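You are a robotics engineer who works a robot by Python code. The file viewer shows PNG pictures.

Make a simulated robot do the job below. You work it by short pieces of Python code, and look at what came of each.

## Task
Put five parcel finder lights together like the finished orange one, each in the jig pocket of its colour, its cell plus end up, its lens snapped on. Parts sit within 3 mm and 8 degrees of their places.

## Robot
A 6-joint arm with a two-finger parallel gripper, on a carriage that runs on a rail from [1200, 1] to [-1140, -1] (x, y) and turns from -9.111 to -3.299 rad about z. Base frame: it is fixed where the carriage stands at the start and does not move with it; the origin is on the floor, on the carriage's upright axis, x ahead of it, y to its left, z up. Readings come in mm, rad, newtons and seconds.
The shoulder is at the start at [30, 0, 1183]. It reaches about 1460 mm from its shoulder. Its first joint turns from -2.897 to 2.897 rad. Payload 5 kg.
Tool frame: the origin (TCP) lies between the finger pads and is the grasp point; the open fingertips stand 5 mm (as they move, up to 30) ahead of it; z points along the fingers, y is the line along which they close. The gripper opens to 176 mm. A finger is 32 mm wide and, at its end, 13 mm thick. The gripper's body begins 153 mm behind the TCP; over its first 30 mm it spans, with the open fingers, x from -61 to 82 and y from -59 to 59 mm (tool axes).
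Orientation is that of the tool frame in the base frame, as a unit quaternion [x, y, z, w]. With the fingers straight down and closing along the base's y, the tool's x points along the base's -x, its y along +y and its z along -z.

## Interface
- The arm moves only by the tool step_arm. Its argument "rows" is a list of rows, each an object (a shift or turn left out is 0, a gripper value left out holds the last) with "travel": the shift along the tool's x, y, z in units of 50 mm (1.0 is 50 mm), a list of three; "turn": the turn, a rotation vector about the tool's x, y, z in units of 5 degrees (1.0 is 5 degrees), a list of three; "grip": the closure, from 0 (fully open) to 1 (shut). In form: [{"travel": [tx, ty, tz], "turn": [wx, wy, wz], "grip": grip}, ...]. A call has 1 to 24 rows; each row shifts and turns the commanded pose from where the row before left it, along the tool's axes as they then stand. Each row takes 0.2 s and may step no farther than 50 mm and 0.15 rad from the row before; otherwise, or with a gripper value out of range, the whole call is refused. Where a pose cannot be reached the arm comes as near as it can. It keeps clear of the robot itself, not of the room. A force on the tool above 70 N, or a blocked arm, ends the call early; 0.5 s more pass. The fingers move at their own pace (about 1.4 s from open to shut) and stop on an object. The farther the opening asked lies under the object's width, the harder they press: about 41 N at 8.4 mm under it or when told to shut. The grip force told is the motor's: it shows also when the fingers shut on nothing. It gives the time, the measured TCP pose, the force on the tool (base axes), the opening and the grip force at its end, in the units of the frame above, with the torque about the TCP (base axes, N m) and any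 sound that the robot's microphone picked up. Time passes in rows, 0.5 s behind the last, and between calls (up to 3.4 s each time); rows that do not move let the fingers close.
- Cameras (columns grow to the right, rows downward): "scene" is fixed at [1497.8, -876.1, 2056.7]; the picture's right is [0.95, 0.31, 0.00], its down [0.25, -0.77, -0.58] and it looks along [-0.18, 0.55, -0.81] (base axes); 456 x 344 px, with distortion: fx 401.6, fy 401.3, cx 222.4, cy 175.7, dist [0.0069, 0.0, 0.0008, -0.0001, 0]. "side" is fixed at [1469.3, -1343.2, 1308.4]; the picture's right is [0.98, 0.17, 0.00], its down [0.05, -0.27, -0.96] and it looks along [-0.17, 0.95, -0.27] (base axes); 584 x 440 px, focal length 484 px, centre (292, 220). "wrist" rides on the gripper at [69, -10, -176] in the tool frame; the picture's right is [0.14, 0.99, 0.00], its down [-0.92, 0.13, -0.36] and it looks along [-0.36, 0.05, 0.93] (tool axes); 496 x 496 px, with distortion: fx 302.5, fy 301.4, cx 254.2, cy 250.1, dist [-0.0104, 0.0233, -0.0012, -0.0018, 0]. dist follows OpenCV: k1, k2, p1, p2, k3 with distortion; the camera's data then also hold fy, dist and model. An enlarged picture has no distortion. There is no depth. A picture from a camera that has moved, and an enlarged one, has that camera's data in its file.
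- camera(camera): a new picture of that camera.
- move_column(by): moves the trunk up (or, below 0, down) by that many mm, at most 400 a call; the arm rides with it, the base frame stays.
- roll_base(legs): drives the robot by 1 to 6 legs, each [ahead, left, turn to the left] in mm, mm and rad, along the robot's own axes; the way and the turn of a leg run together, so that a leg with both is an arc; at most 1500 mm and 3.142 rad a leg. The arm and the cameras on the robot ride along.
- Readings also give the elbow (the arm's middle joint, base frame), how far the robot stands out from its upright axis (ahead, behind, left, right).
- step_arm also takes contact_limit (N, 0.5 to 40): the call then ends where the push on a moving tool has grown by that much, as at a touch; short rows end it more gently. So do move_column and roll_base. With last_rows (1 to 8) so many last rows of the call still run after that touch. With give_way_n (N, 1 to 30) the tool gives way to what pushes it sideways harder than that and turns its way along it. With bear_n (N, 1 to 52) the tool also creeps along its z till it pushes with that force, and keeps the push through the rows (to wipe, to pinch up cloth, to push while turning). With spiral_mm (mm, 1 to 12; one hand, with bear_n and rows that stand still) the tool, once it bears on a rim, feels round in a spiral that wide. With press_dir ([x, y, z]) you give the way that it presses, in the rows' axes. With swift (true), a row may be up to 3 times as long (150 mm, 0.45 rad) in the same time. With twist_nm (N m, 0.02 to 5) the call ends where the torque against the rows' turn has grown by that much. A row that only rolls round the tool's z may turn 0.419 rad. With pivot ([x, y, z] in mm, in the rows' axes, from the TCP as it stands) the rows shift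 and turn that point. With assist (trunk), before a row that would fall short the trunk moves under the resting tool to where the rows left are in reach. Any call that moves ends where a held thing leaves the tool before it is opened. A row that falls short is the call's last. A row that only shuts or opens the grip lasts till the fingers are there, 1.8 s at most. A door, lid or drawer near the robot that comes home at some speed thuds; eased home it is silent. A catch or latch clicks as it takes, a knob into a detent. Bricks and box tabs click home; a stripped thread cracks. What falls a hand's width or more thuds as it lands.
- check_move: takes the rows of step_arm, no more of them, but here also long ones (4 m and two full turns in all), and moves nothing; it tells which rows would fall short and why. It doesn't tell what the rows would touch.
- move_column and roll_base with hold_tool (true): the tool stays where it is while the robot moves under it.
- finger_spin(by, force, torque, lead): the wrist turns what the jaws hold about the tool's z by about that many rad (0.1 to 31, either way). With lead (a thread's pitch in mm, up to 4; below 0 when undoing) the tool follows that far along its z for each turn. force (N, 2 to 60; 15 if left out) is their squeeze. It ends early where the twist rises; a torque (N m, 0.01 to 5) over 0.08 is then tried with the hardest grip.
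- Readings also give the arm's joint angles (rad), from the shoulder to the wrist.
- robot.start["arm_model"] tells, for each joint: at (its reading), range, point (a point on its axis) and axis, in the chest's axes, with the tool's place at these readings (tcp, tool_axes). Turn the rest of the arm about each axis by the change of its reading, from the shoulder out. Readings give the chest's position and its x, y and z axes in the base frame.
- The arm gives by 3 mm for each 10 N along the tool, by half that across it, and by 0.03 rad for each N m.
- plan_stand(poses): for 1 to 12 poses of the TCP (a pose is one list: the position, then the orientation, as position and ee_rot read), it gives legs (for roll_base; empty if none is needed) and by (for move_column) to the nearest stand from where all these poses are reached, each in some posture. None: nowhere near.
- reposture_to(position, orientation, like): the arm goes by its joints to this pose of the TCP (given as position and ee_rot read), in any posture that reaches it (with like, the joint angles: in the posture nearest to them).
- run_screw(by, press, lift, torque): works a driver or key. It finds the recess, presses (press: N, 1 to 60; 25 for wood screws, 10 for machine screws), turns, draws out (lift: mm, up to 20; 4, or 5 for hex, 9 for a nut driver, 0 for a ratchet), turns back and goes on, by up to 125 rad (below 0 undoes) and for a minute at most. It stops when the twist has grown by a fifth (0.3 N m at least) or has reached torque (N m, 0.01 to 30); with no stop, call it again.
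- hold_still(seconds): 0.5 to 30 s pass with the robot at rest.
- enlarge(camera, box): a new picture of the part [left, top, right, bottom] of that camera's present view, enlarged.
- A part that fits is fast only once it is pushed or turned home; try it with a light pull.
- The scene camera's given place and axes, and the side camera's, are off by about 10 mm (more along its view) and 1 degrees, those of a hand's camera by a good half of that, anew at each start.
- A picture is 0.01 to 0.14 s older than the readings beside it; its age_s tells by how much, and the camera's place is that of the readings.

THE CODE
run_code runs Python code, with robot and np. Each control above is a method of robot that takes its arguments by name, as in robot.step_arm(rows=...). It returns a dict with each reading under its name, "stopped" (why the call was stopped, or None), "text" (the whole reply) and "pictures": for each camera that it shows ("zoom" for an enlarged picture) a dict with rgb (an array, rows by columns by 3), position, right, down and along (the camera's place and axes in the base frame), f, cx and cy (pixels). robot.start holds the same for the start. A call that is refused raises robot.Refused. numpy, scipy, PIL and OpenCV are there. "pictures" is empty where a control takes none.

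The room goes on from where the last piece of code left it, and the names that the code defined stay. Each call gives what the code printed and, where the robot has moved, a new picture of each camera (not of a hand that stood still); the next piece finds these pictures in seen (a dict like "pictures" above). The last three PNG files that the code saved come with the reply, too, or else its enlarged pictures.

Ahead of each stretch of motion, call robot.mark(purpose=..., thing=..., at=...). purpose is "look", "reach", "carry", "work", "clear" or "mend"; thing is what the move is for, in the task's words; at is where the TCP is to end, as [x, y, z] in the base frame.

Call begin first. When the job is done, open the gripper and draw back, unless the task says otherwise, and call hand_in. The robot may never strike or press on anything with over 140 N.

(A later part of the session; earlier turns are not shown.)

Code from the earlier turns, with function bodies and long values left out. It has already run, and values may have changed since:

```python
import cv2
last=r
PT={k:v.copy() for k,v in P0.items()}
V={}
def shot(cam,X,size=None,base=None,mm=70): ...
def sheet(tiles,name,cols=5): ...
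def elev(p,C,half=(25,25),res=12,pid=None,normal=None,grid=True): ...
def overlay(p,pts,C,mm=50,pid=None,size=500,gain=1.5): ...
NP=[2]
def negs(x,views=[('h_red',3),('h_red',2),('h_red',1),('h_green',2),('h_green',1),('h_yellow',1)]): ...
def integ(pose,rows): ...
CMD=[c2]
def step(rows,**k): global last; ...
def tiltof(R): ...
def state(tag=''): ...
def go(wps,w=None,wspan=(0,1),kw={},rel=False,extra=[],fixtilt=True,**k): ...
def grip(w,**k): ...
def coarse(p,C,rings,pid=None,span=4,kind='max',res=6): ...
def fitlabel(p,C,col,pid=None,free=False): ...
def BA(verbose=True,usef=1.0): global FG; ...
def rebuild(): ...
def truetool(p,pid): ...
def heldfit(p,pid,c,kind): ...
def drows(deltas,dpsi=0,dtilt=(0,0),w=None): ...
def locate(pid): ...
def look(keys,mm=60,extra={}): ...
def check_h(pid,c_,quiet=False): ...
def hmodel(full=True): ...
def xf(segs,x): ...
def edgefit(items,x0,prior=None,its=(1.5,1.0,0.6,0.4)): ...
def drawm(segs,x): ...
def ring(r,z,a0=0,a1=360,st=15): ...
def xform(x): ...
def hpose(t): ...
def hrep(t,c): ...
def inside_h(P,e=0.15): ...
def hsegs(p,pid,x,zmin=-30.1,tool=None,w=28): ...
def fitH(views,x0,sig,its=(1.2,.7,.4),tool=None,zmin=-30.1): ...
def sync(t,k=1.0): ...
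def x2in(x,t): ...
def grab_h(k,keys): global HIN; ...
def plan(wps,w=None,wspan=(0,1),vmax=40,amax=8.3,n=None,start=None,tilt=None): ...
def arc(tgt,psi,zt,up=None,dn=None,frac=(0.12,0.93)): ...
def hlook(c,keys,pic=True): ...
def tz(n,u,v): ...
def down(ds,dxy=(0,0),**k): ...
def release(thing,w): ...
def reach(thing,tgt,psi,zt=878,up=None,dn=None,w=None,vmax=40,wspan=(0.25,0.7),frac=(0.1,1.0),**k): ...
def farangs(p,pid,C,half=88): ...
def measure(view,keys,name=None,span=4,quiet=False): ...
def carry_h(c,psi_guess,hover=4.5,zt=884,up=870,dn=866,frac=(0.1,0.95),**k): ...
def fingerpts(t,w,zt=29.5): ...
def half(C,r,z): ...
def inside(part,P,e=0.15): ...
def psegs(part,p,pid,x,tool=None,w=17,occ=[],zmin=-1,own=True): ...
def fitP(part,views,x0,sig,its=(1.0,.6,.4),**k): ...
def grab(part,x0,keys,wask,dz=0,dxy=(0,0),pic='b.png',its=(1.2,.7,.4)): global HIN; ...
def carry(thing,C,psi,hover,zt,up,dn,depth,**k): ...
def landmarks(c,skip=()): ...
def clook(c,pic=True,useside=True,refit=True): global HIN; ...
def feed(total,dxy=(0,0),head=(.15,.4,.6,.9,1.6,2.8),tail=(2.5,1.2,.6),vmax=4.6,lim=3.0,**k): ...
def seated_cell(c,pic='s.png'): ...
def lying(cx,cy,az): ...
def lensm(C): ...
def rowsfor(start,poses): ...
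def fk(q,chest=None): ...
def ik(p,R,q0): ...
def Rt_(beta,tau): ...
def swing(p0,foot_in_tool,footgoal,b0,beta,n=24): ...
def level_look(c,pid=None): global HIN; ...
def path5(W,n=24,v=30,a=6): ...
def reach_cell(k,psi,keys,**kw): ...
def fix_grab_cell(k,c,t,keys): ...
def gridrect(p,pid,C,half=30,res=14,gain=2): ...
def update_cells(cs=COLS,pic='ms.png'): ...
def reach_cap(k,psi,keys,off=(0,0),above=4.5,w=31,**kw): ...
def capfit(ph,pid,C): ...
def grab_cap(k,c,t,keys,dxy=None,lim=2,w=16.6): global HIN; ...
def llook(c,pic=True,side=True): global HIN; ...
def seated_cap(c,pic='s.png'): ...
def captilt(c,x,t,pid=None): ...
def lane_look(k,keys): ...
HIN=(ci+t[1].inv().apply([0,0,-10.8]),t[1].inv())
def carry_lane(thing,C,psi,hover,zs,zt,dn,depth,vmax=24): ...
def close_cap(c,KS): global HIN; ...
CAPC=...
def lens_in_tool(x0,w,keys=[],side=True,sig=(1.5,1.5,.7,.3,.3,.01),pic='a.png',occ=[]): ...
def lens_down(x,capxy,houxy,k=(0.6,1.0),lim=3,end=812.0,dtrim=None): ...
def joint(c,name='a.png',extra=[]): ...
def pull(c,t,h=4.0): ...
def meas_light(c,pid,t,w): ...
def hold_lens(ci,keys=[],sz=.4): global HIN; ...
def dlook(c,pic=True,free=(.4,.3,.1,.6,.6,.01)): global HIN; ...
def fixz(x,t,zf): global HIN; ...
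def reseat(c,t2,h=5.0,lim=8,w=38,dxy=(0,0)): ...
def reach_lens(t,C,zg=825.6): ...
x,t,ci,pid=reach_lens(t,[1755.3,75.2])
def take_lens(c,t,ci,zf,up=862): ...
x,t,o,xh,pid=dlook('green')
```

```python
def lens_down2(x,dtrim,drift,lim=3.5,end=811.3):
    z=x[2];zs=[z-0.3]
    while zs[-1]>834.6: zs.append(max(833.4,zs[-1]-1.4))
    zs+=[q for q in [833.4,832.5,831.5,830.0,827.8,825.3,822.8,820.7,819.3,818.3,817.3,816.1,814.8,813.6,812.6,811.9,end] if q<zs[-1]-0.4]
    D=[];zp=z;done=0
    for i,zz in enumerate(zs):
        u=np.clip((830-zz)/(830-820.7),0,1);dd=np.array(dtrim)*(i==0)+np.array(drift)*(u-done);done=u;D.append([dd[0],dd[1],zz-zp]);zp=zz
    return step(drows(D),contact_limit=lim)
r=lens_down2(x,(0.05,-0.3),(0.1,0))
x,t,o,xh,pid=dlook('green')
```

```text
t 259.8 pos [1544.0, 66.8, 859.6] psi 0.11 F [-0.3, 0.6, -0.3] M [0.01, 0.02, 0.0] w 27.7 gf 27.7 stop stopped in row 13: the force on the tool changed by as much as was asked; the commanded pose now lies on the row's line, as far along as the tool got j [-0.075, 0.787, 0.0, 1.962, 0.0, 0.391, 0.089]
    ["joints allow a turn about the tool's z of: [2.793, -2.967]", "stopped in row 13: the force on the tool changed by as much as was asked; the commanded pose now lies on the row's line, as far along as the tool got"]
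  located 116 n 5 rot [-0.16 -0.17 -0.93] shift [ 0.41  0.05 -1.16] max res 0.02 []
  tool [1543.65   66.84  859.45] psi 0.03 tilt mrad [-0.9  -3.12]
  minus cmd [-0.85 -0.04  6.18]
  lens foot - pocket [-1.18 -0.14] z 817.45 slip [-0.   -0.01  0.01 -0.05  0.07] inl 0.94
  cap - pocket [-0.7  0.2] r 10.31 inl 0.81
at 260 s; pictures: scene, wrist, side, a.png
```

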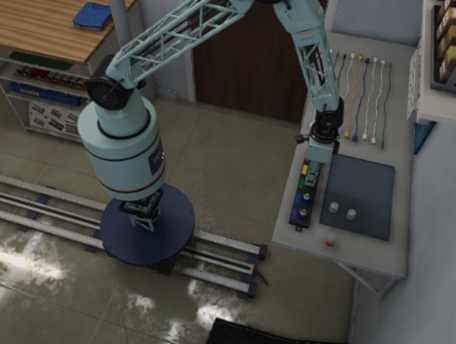

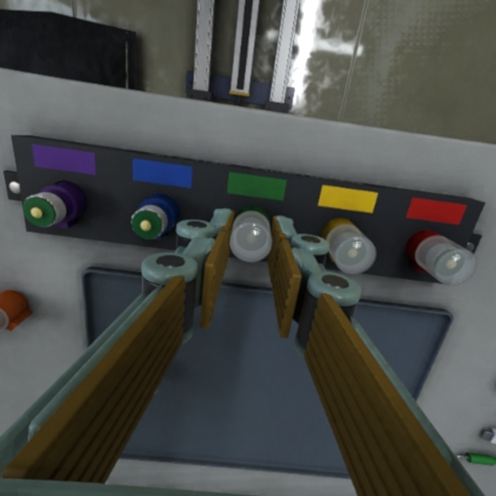

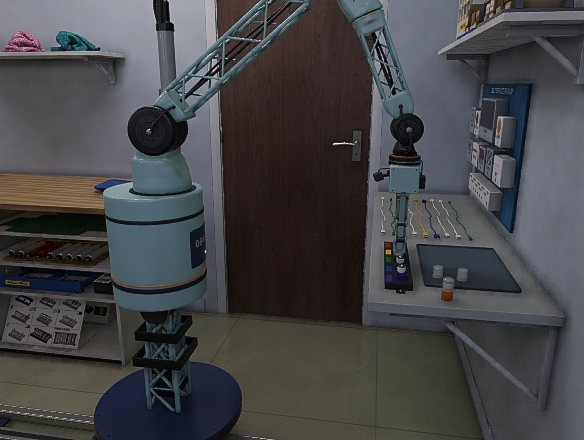

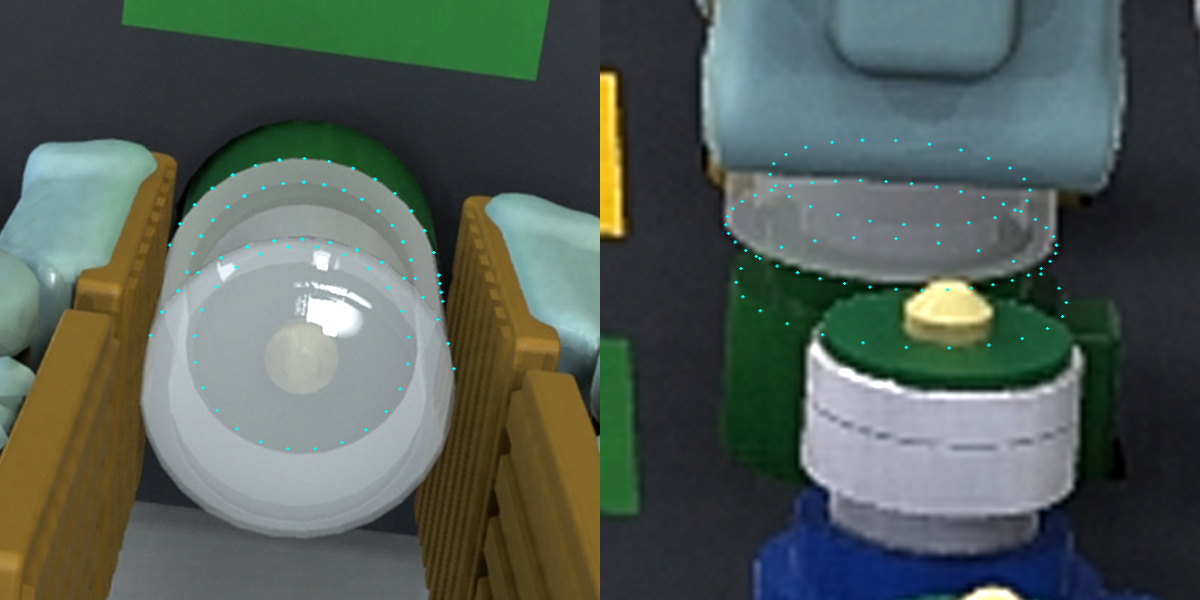

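```python
CMD[0]=t
D=[[0.2,0.55,0.15],[0,0,-0.3],[0,0,-0.6],[0,0,-0.9],[0,0,-1.2],[0,0,-1.3],[0,0,-1.2],[0,0,-1.0],[0,0,-0.8],[0,0,-0.6],[0,0,-0.5]]
r=step(drows(D),contact_limit=4)
x,t,o,xh,pid=dlook('green')
```

```text
t 262.4 pos [1544.5, 67.0, 855.1] psi 0.11 F [-0.7, -0.1, 0.4] M [-0.01, 0.03, -0.03] w 27.7 gf 24.3 stop stopped in row 11: the force on the tool changed by as much as was asked; the commanded pose now lies on the row's line, as far along as the tool got j [-0.075, 0.794, 0.0, 1.96, 0.002, 0.386, 0.087]
    ["joints allow a turn about the tool's z of: [2.793, -2.967]", 'heard: snap', "stopped in row 11: the force on the tool changed by as much as was asked; the commanded pose now lies on the row's line, as far along as the tool got"]
  located 117 n 5 rot [-0.98 -0.07 -2.35] shift [ 0.22  0.23 -0.88] max res 0.02 []
  tool [1545.01   67.42  854.68] psi 0.07 tilt mrad [-0.03 -2.35]
  minus cmd [1.16 0.04 3.49]
  lens foot - pocket [0.16 0.5 ] z 812.69 slip [ 0.01  0.01  0.01  0.09 -0.02] inl 0.98
  cap - pocket [-0.14  0.22] r 10.28 inl 0.90
at 262 s; pictures: scene, wrist, side, a.png
```

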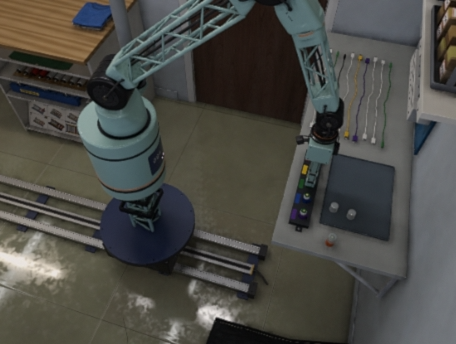

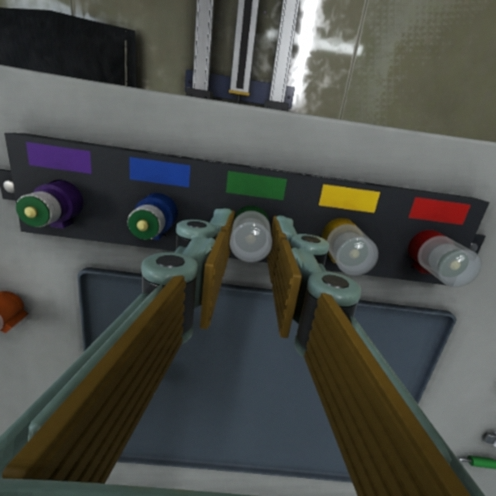

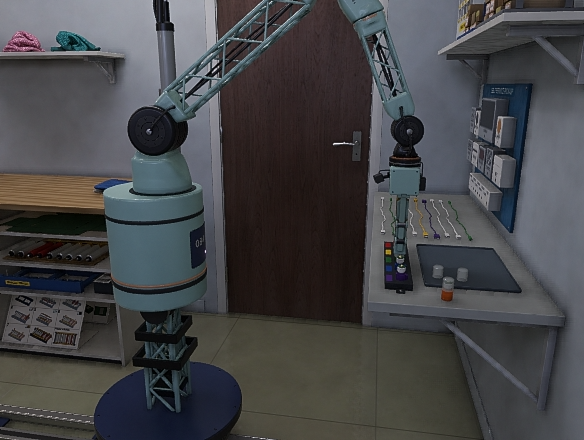

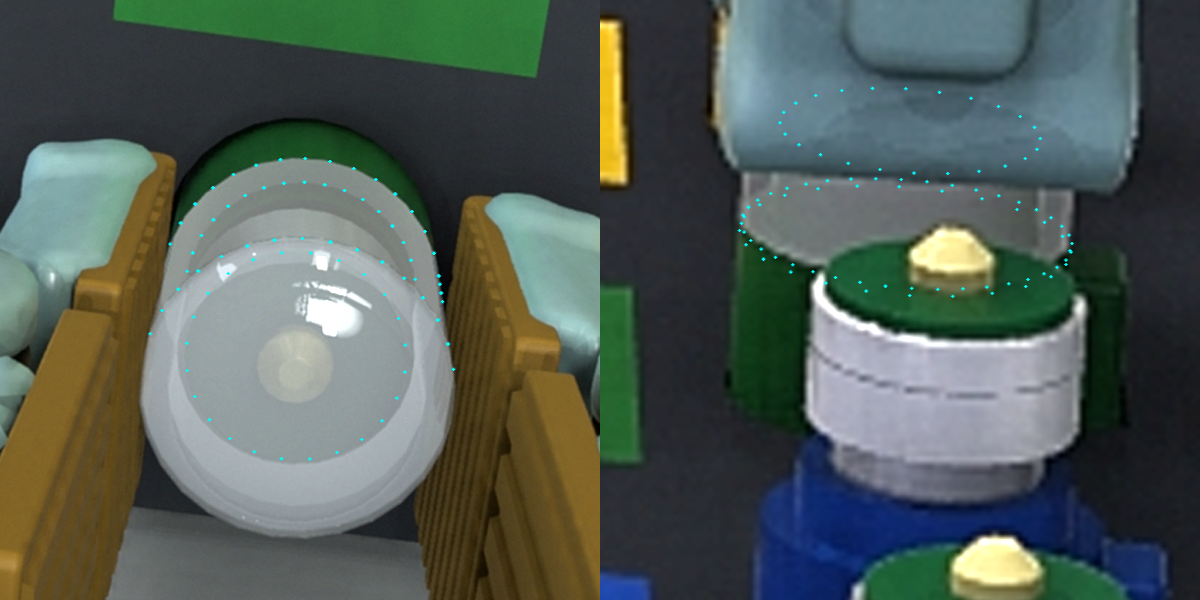

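```python
t2=pull('green',t,h=3.5)
```

```text
t 263.2 pos [1543.6, 67.3, 856.9] psi -0.00 F [0.4, -2.2, -0.2] M [-0.14, -0.03, -0.01] w 27.7 gf 24.7 stop None j [-0.079, 0.789, 0.0, 1.96, -0.005, 0.387, 0.098]
    ["joints allow a turn about the tool's z of: [2.793, -2.967]"]
  located 118 n 5 rot [-0.4  -0.43 -0.31] shift [ 0.63 -0.23  0.46] max res 0.02 []
  tool [1544.61   67.64  857.49] psi -0.02 tilt mrad [-2.3  -2.12]
  rose [-0.4   0.22  2.8 ]
at 263 s; pictures: scene, wrist, side, a.png
```

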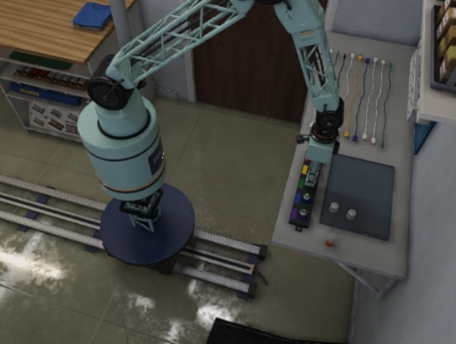

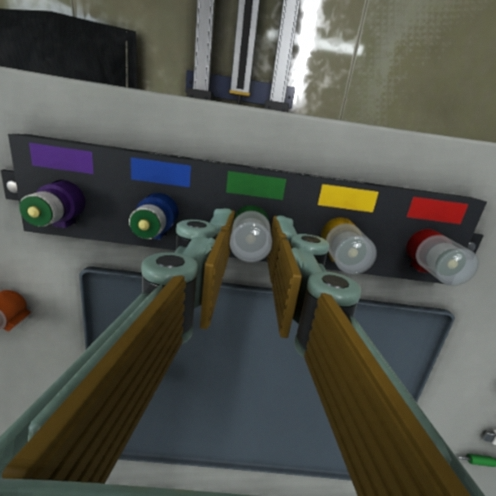

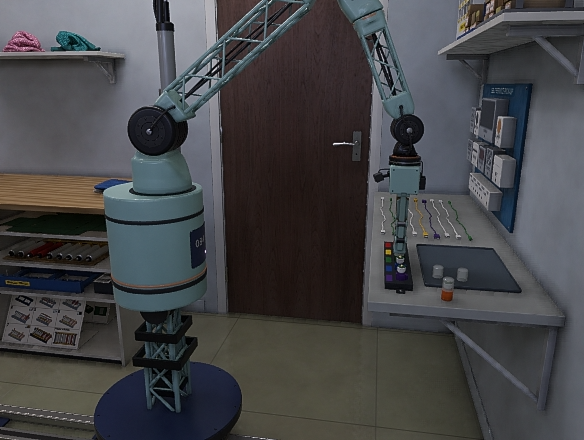

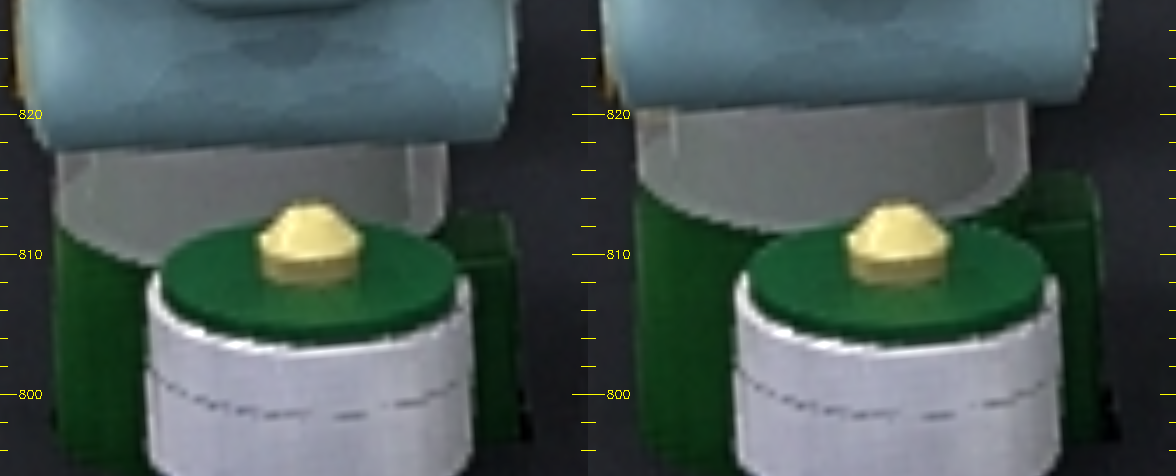

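```python
t=reseat('green',t2,h=2.8,dxy=(0,-0.45))
import shutil
from PIL import Image
x,t,ci,pid=reach_lens(t,[1651.4,-4.1])
```

```text
t 265.4 pos [1543.7, 66.4, 855.0] psi 0.11 F [0.0, 0.1, 1.0] M [0.0, -0.01, 0.01] w 27.7 gf 24.3 stop stopped in row 8: the force on the tool changed by as much as was asked; the commanded pose now lies on the row's line, as far along as the tool got j [-0.075, 0.794, 0.0, 1.96, 0.002, 0.386, 0.087]
    ["joints allow a turn about the tool's z of: [2.793, -2.967]", "stopped in row 8: the force on the tool changed by as much as was asked; the commanded pose now lies on the row's line, as far along as the tool got"]
  located 119 n 5 rot [-1.39  0.48 -1.86] shift [-0.82  0.16 -0.29] max res 0.04 []
  tool [1544.66   67.39  854.72] psi 0.07 tilt mrad [ 0.21 -2.82]
  sank [ 0.05 -0.25 -2.77] lens foot z 812.72
t 265.9 pos [1543.7, 66.4, 855.0] psi 0.11 F [0.0, 0.2, 0.4] M [0.01, -0.02, 0.0] w 37.8 gf 0.0 stop None j [-0.075, 0.794, 0.0, 1.96, 0.002, 0.386, 0.087]
    ['mean force: [-0.05, 0.24, 0.23]', "joints allow a turn about the tool's z of: [2.793, -2.967]"]
  located 120 n 5 rot [-1.43  0.48 -1.79] shift [-0.79  0.08 -0.34] max res 0.02 []
t 268.2 pos [1650.6, -5.2, 824.3] psi -0.23 F [0.1, 0.2, -1.2] M [0.0, 0.03, 0.0] w 37.8 gf 0.1 stop None j [0.026, 0.918, 0.0, 1.698, 0.009, 0.527, -0.014]
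    ["joints allow a turn about the tool's z of: [2.967, -2.967]"]
   rest [1650.09   -4.89  824.83] psi -0.34 tilt [5.82 0.37] | minus cmd [-1.31 -0.79 -0.77] [ 5.82  0.39 -5.9 ]
   err [-1.31 -0.79 -0.77] -0.34 10 rows
  located 121 n 0 rot [0. 0. 0.] shift [0. 0. 0.] max res -1.00 []
  tool [1650.09   -4.89  824.83] psi -0.34 tilt mrad [5.82 0.37]
  lens [1651.19   -3.3   782.63   -0.03    0.41    0.  ] inl 0.95 foot in tool [-1.11  1.35 42.21] minus cmd [-1.31 -0.79 -0.77]
at 268 s; pictures: scene, wrist, side, a.png
```

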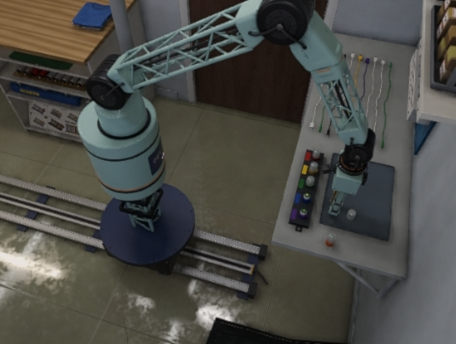

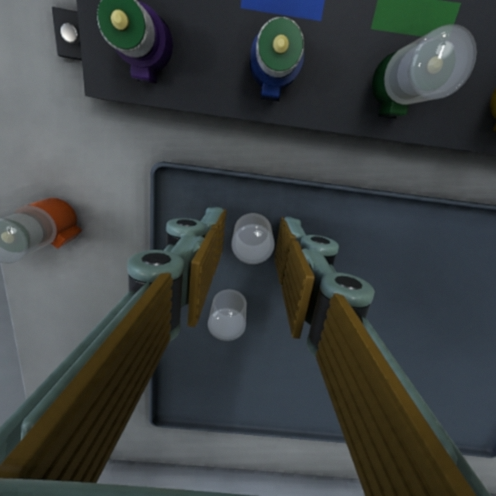

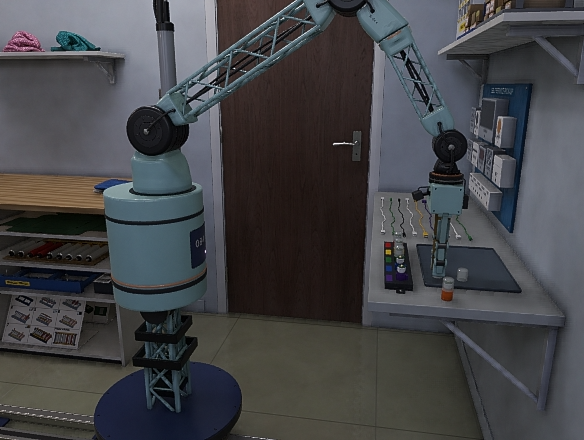

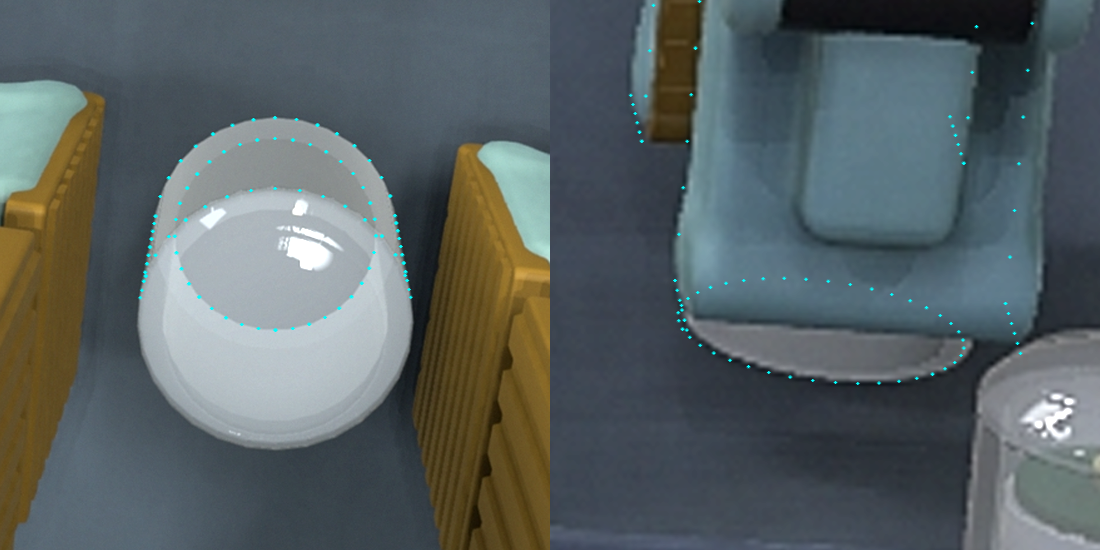

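```python
CAPC['blue']=PT['op_blue'][:2]+[0.45,0.27]
x,t,o,xh,pid=take_lens('blue',t,ci,41.9)
```

```text
t 269.1 pos [1650.6, -5.1, 824.4] psi -0.23 F [-0.2, -0.2, 0.1] M [0.01, 0.0, 0.04] w 27.9 gf 31.5 stop None j [0.026, 0.918, 0.0, 1.698, 0.009, 0.525, -0.012]
    ['mean force: [0.2, -0.02, 0.1]', "joints allow a turn about the tool's z of: [2.967, -2.967]"]
  located 122 n 0 rot [0. 0. 0.] shift [0. 0. 0.] max res -1.00 []
  tool [1649.99   -4.85  824.97] psi -0.34 tilt mrad [ 5.43 -0.19]
  held: foot in tool [-1.2   0.11 41.91] tilt [0.7  0.34] inl 0.94
[-1.2   0.11 41.9 ]
t 271.3 pos [1543.1, -4.7, 879.6] psi 0.34 F [0.1, -0.3, -1.0] M [-0.01, 0.01, 0.03] w 27.9 gf 30.8 stop None j [0.024, 0.757, 0.0, 1.963, -0.003, 0.422, -0.009]
    ["joints allow a turn about the tool's z of: [2.967, -2.967]"]
   rest [1543.65   -5.67  878.51] psi 0.17 tilt [-2.71  2.4 ] | minus cmd [-0.41 -0.75 -1.39] [-2.7   2.4   2.95]
   err [-0.41 -0.75 -1.39] 0.17 9 rows
  located 123 n 4 rot [ 0.44 -0.48 -0.71] shift [0.59 0.68 0.98] max res 0.02 []
  tool [1544.33   -4.96  879.52] psi 0.13 tilt mrad [-2.26  1.92]
  minus cmd [ 0.27 -0.04 -0.38]
  lens foot - pocket [0.75 0.07] z 837.64 slip [ 0.11 -0.07  0.02 -0.42  0.84] inl 0.76
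  cap - pocket [0.32 0.21] r 10.35 inl 0.90
  housing - pocket [0.16 0.26] inl 0.82
at 271 s; pictures: scene, wrist, side, b.png, a.png
```

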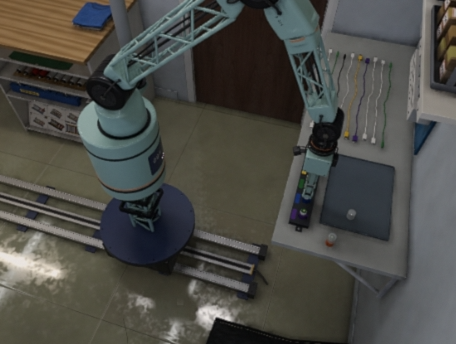

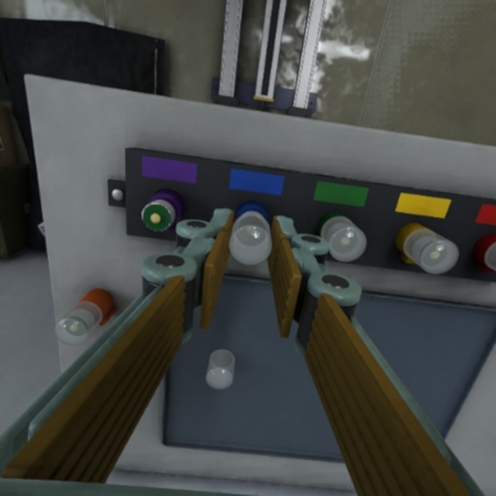

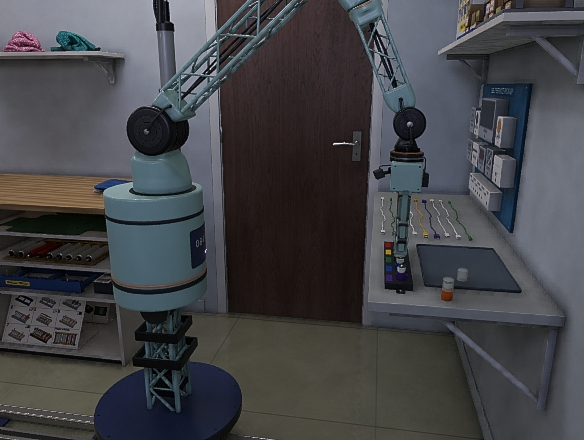

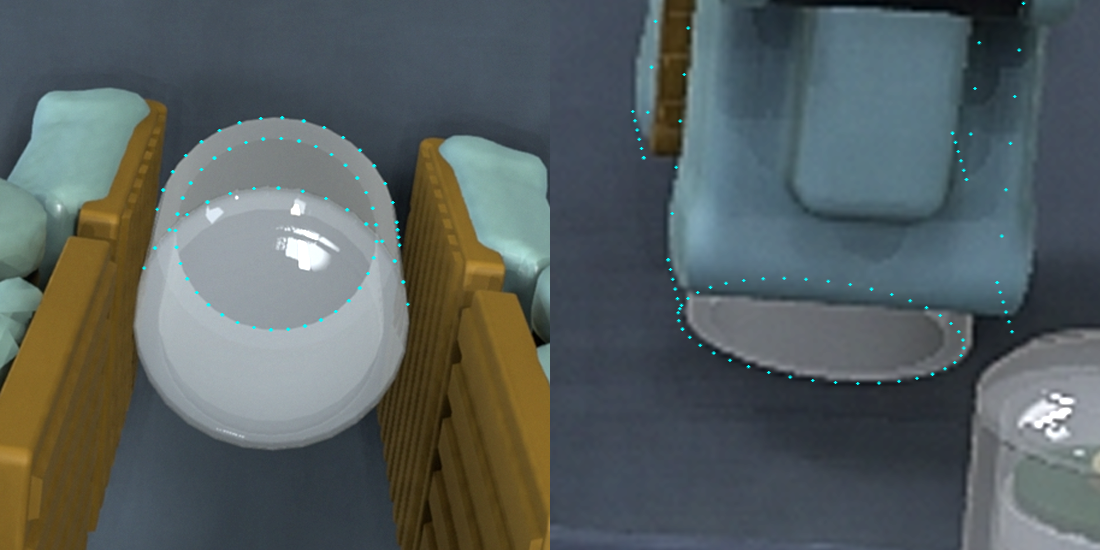

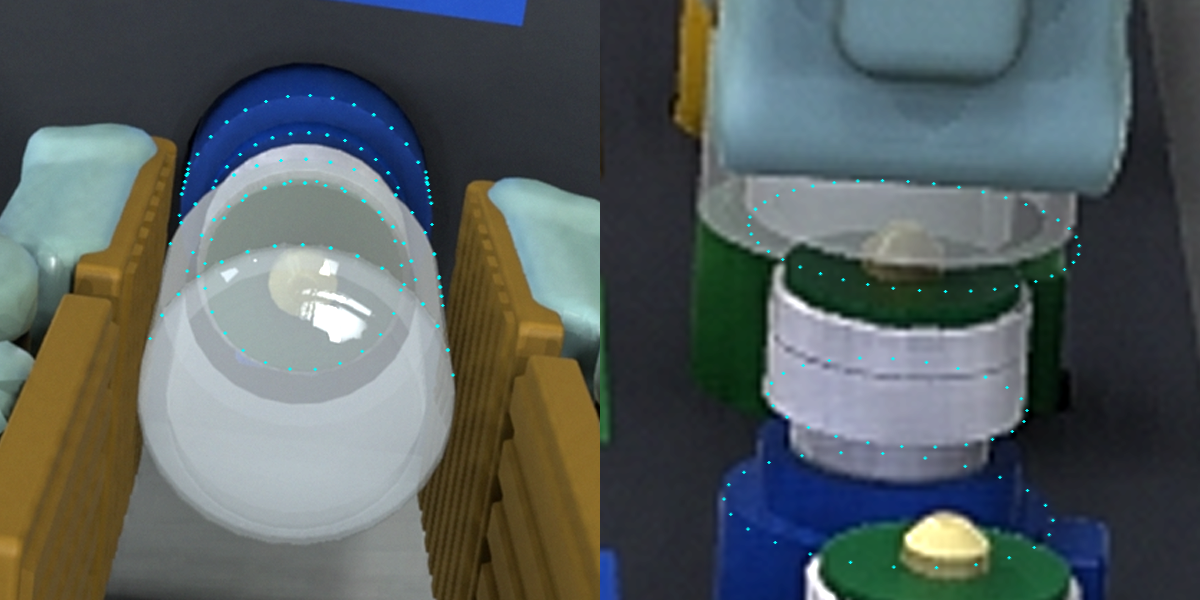

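```python
P=PT['op_blue'];sd=shot('side',np.r_[P[:2],835])
ph=V[pid,'lens']
x2,f,items=fitP('lensH',[(ph,pid)],x,(1,.5,3,3,3,.01),tool=t,w=28,its=(.7,.5,.35));print(x2-np.r_[P,0,0,0]*[1,1,0,0,0,0],f,x2in(x2,t)[0])
sheet([elev(sd,np.r_[P[:2],836],(22,16),20),cv2.resize(overlay(ph,[],x[:3]+[0,0,10],56,pid,size=880,gain=1.7)[120:760],(880,640))],'a.png',2)
```

```text
[  0.56   0.04 838.55  -0.16   1.18   0.46] 0.7884615384615384 [-1.11  0.01 40.97]
at 271 s; pictures: a.png
```

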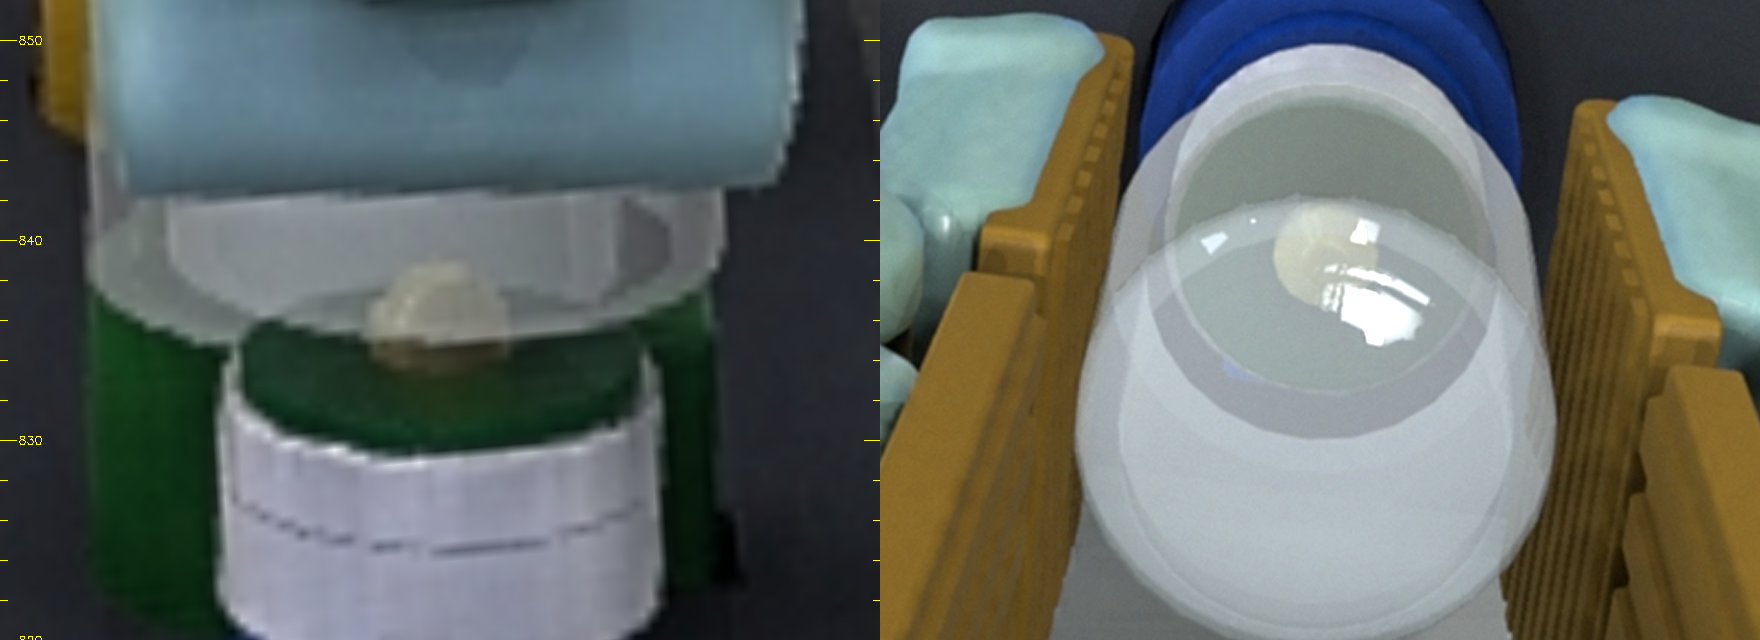

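```python
x=fixz(x,t,40.8);HIN=(HIN[0],x2in(x2*[1,1,1,1,1,0],t)[1]);print(x[:3]-P*[1,1,0])
r=lens_down2(x,(0.0,0.15),(0,0))
x,t,o,xh,pid=dlook('blue')
```

```text
[  0.41   0.03 838.72]
t 275.7 pos [1545.3, -4.4, 852.6] psi 0.34 F [-0.4, 0.2, 1.5] M [0.06, -0.01, 0.0] w 27.9 gf 31.0 stop None j [0.026, 0.794, 0.0, 1.965, 0.002, 0.382, -0.014]
    ["joints allow a turn about the tool's z of: [2.967, -2.967]", 'heard: snap']
  located 124 n 4 rot [-1.13 -0.41 -0.88] shift [ 0.75 -1.28 -0.13] max res 0.02 []
  tool [1544.62   -4.91  852.94] psi 0.13 tilt mrad [0.62 0.6 ]
  minus cmd [ 0.57 -0.14  0.46]
  lens foot - pocket [0.94 0.23] z 812.17 slip [ 0.18  0.04  0.03  0.08 -0.12] inl 0.90
  cap - pocket [1.33 0.01] r 10.25 inl 0.87
at 276 s; pictures: scene, wrist, side, a.png
```

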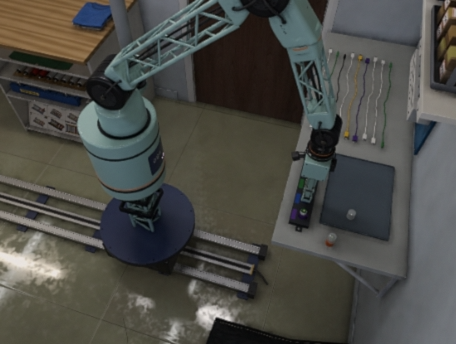

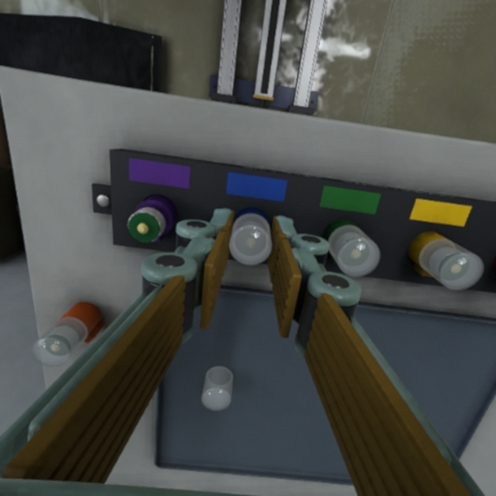

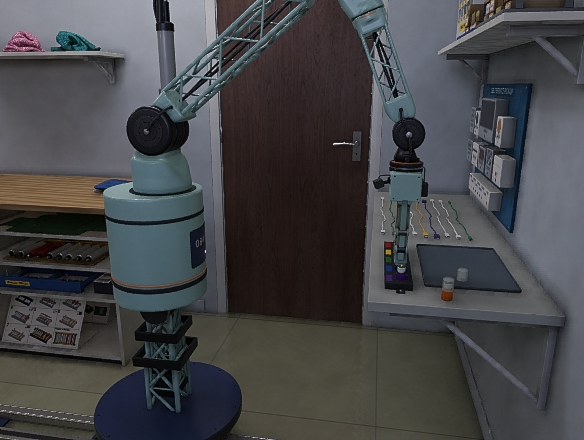

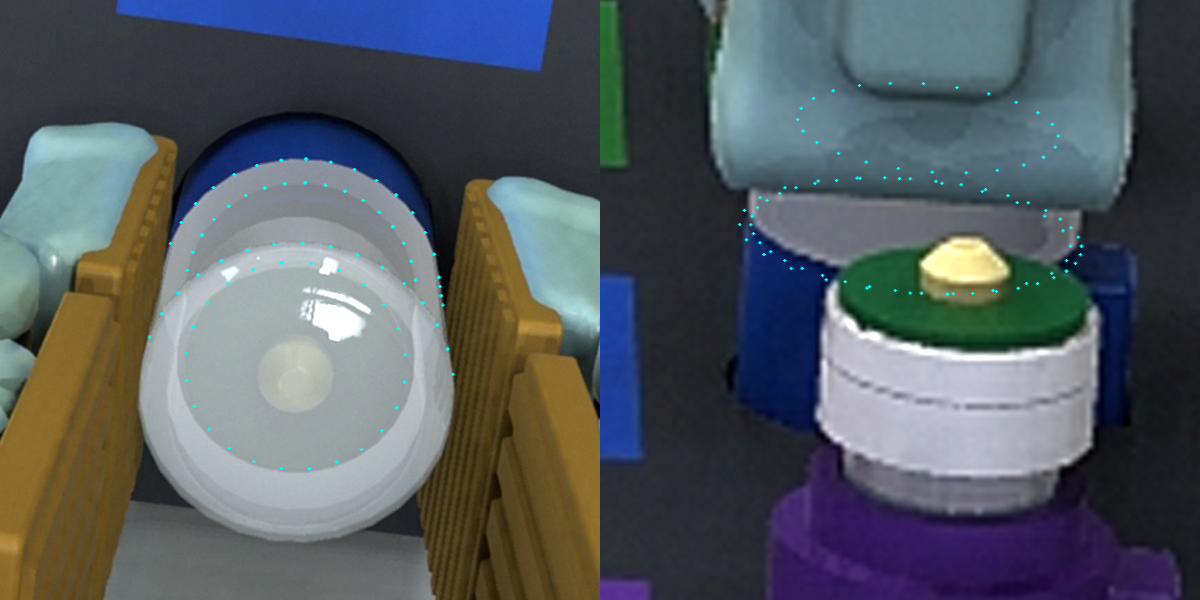

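```python
t2=pull('blue',t,h=3.5)
```

```text
t 276.7 pos [1543.0, -4.7, 855.7] psi 0.34 F [-0.1, 0.6, -0.4] M [0.0, 0.01, -0.01] w 27.9 gf 31.1 stop None j [0.024, 0.791, 0.0, 1.967, -0.003, 0.386, -0.009]
    ["joints allow a turn about the tool's z of: [2.967, -2.967]"]
  located 125 n 4 rot [-0.19 -0.16 -0.99] shift [ 0.17 -0.17  0.41] max res 0.02 []
  tool [1544.27   -4.82  855.78] psi 0.13 tilt mrad [-2.33  1.56]
  rose [-0.35  0.09  2.84]
at 277 s; pictures: scene, wrist, side, a.png
```

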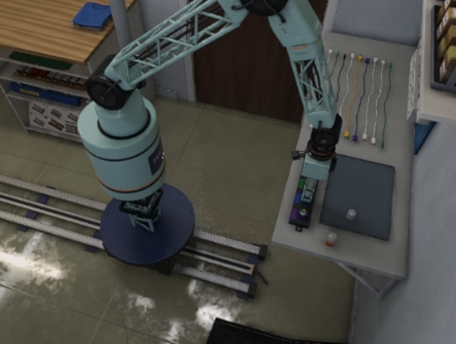

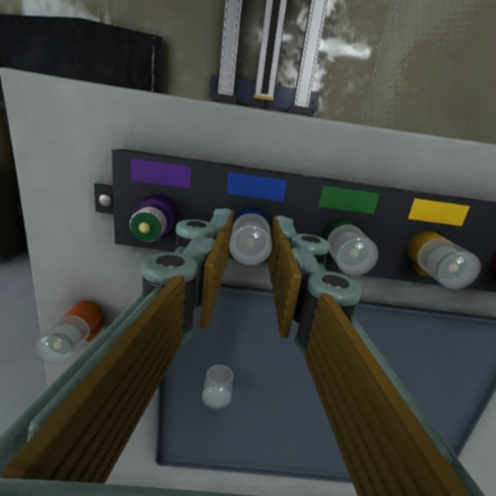

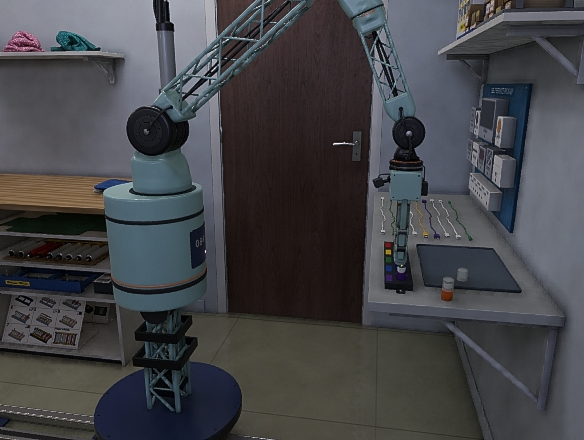

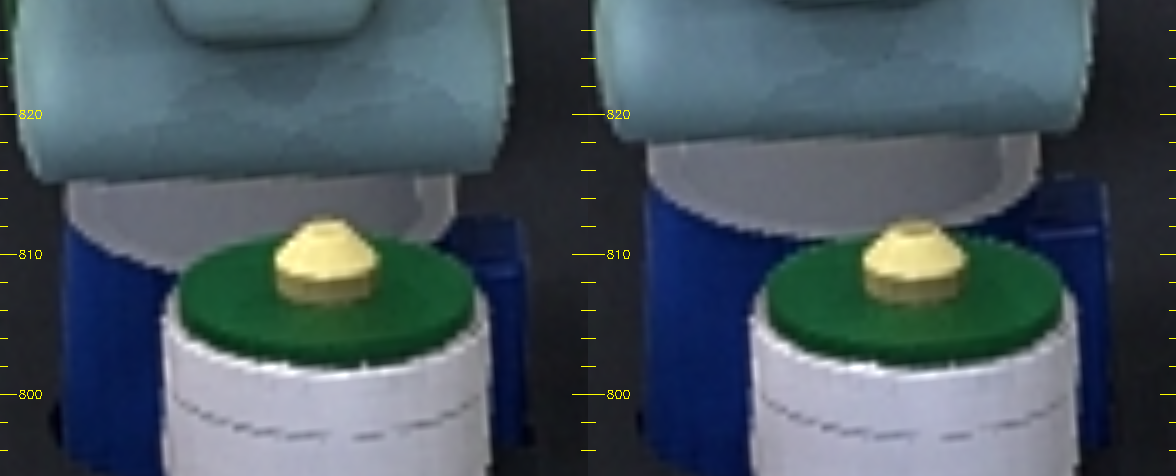

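```python
t=reseat('blue',t2,h=2.9,dxy=(-0.2,0))
pid=NP[0];sheet([meas_light('purple',pid,t,38)],'b.png',1)
x,t,ci,pid=reach_lens(t,[1716.4,-14.8],zg=826.0)
```

```text
t 278.8 pos [1543.7, -5.7, 853.5] psi 0.34 F [0.2, 0.3, 1.0] M [-0.02, -0.02, -0.02] w 27.9 gf 31.0 stop stopped in row 8: the force on the tool changed by as much as was asked; the commanded pose now lies on the row's line, as far along as the tool got j [0.024, 0.794, 0.0, 1.967, -0.002, 0.38, -0.01]
    ["joints allow a turn about the tool's z of: [2.967, -2.967]", "stopped in row 8: the force on the tool changed by as much as was asked; the commanded pose now lies on the row's line, as far along as the tool got"]
  located 126 n 4 rot [-0.17  0.1   0.56] shift [-0.31 -0.27  1.31] max res 0.01 []
  tool [1543.72   -5.01  852.94] psi 0.12 tilt mrad [-1.59  0.86]
  sank [-0.55 -0.19 -2.84] lens foot z 812.14
t 279.3 pos [1543.6, -5.7, 853.5] psi 0.34 F [-0.2, -0.3, 0.1] M [-0.02, -0.01, 0.0] w 37.7 gf 0.0 stop None j [0.024, 0.794, 0.0, 1.967, -0.002, 0.38, -0.01]
    ['mean force: [-0.21, -0.16, 0.39]', "joints allow a turn about the tool's z of: [2.967, -2.967]"]
  located 127 n 4 rot [-0.3   0.09  0.35] shift [-0.28 -0.15  1.42] max res 0.02 []
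purple housing [ 0.96  0.07 -9.93] inl 0.76 cap [ 1.39  0.3  34.87] r 10.22 inl 1.00
t 281.9 pos [1717.6, -16.5, 826.0] psi 0.34 F [0.0, 0.5, 0.0] M [-0.01, -0.04, 0.01] w 37.9 gf 0.1 stop None j [0.037, 0.983, 0.0, 1.513, -0.002, 0.648, -0.023]
    ["joints allow a turn about the tool's z of: [2.967, -2.967]"]
   rest [1716.16  -15.53  823.43] psi 0.22 tilt [-1.09  2.26] | minus cmd [-0.24 -0.73 -2.57] [-1.08  2.26  3.77]
   err [-0.24 -0.73 -2.57] 0.22 11 rows
  located 128 n 0 rot [0. 0. 0.] shift [0. 0. 0.] max res -1.00 []
  tool [1716.16  -15.53  823.43] psi 0.22 tilt mrad [-1.09  2.26]
  lens [1716.39  -14.4   780.54   -0.01    0.41   -0.  ] inl 0.93 foot in tool [-0.33  1.18 42.89] minus cmd [-0.24 -0.73 -2.57]
at 282 s; pictures: scene, wrist, side, b.png, a.png
```

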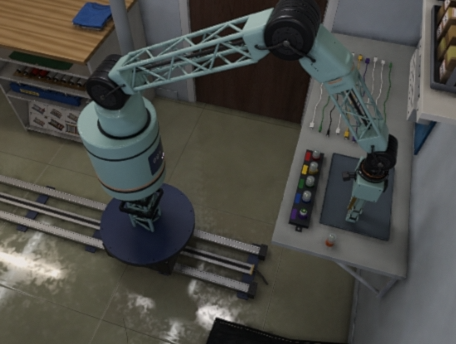

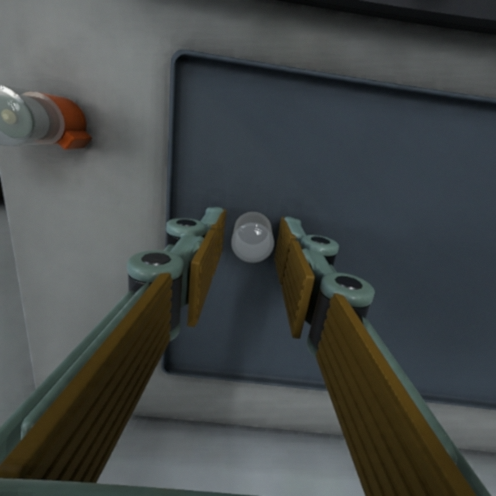

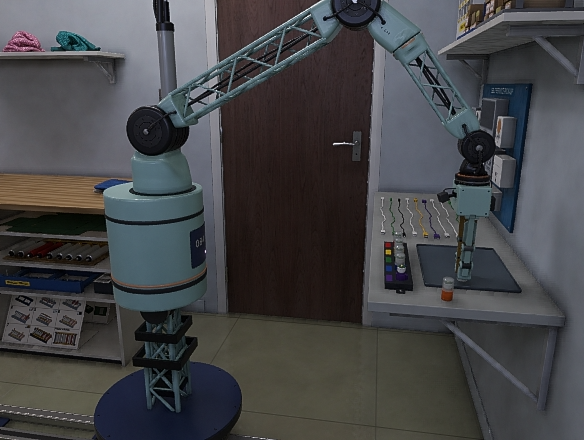

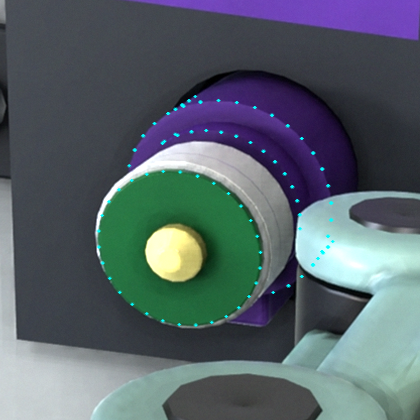

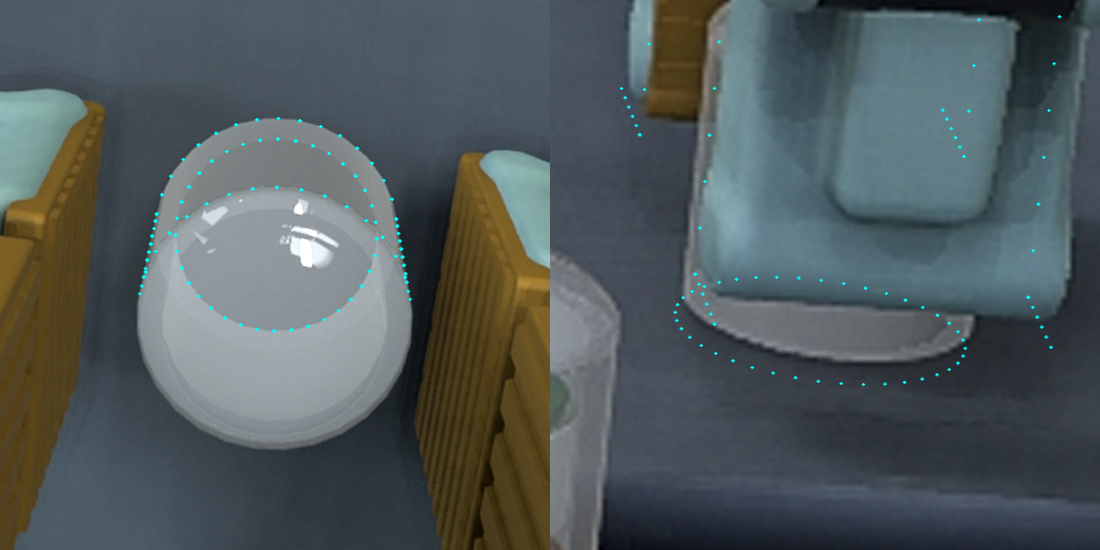

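```python
CAPC['purple']=PT['op_purple'][:2]+[1.35,0.68]
x,t,o,xh,pid=take_lens('purple',CMD[0],ci,42.3)
```

```text
t 282.7 pos [1717.6, -16.6, 826.1] psi -0.34 F [-0.4, 0.2, 0.8] M [0.04, 0.0, 0.0] w 27.9 gf 32.4 stop None j [0.037, 0.981, 0.0, 1.513, 0.0, 0.648, -0.014]
    ['mean force: [-0.25, 0.11, 0.16]', "joints allow a turn about the tool's z of: [2.967, -2.967]"]
  located 129 n 0 rot [0. 0. 0.] shift [0. 0. 0.] max res -1.00 []
  tool [1717.72  -15.18  825.34] psi -0.24 tilt mrad [ 0.61 -0.44]
  held: foot in tool [-0.22 -0.02 42.32] tilt [-0.14  0.28] inl 0.96
[-0.21 -0.02 42.3 ]
t 285.6 pos [1547.3, -77.8, 880.7] psi -0.34 F [0.2, 0.7, -0.3] M [0.0, -0.05, 0.02] w 27.9 gf 32.3 stop None j [0.126, 0.763, 0.0, 1.948, 0.0, 0.433, -0.103]
    ["joints allow a turn about the tool's z of: [3.142, -2.793]"]
   rest [1547.2   -76.8   880.57] psi -0.29 tilt [-1.35  0.28] | minus cmd [ 1.16 -0.42  0.27] [-1.35  0.28 -5.13]
   err [ 1.16 -0.42  0.27] -0.29 12 rows
  located 130 n 3 rot [ 0.08  0.17 -1.1 ] shift [-0.18 -0.01 -0.36] max res 0.02 []
  tool [1547.    -76.87  880.2 ] psi -0.36 tilt mrad [-1.27  0.45]
  minus cmd [ 0.95 -0.49 -0.1 ]
  lens foot - pocket [2.26 0.12] z 837.92 slip [-0.02 -0.02  0.02 -0.04  0.07] inl 0.89
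  cap - pocket [1.24 0.78] r 10.36 inl 0.88
  housing - pocket [0.33 0.37] inl 0.63
at 286 s; pictures: scene, wrist, side, b.png, a.png
```

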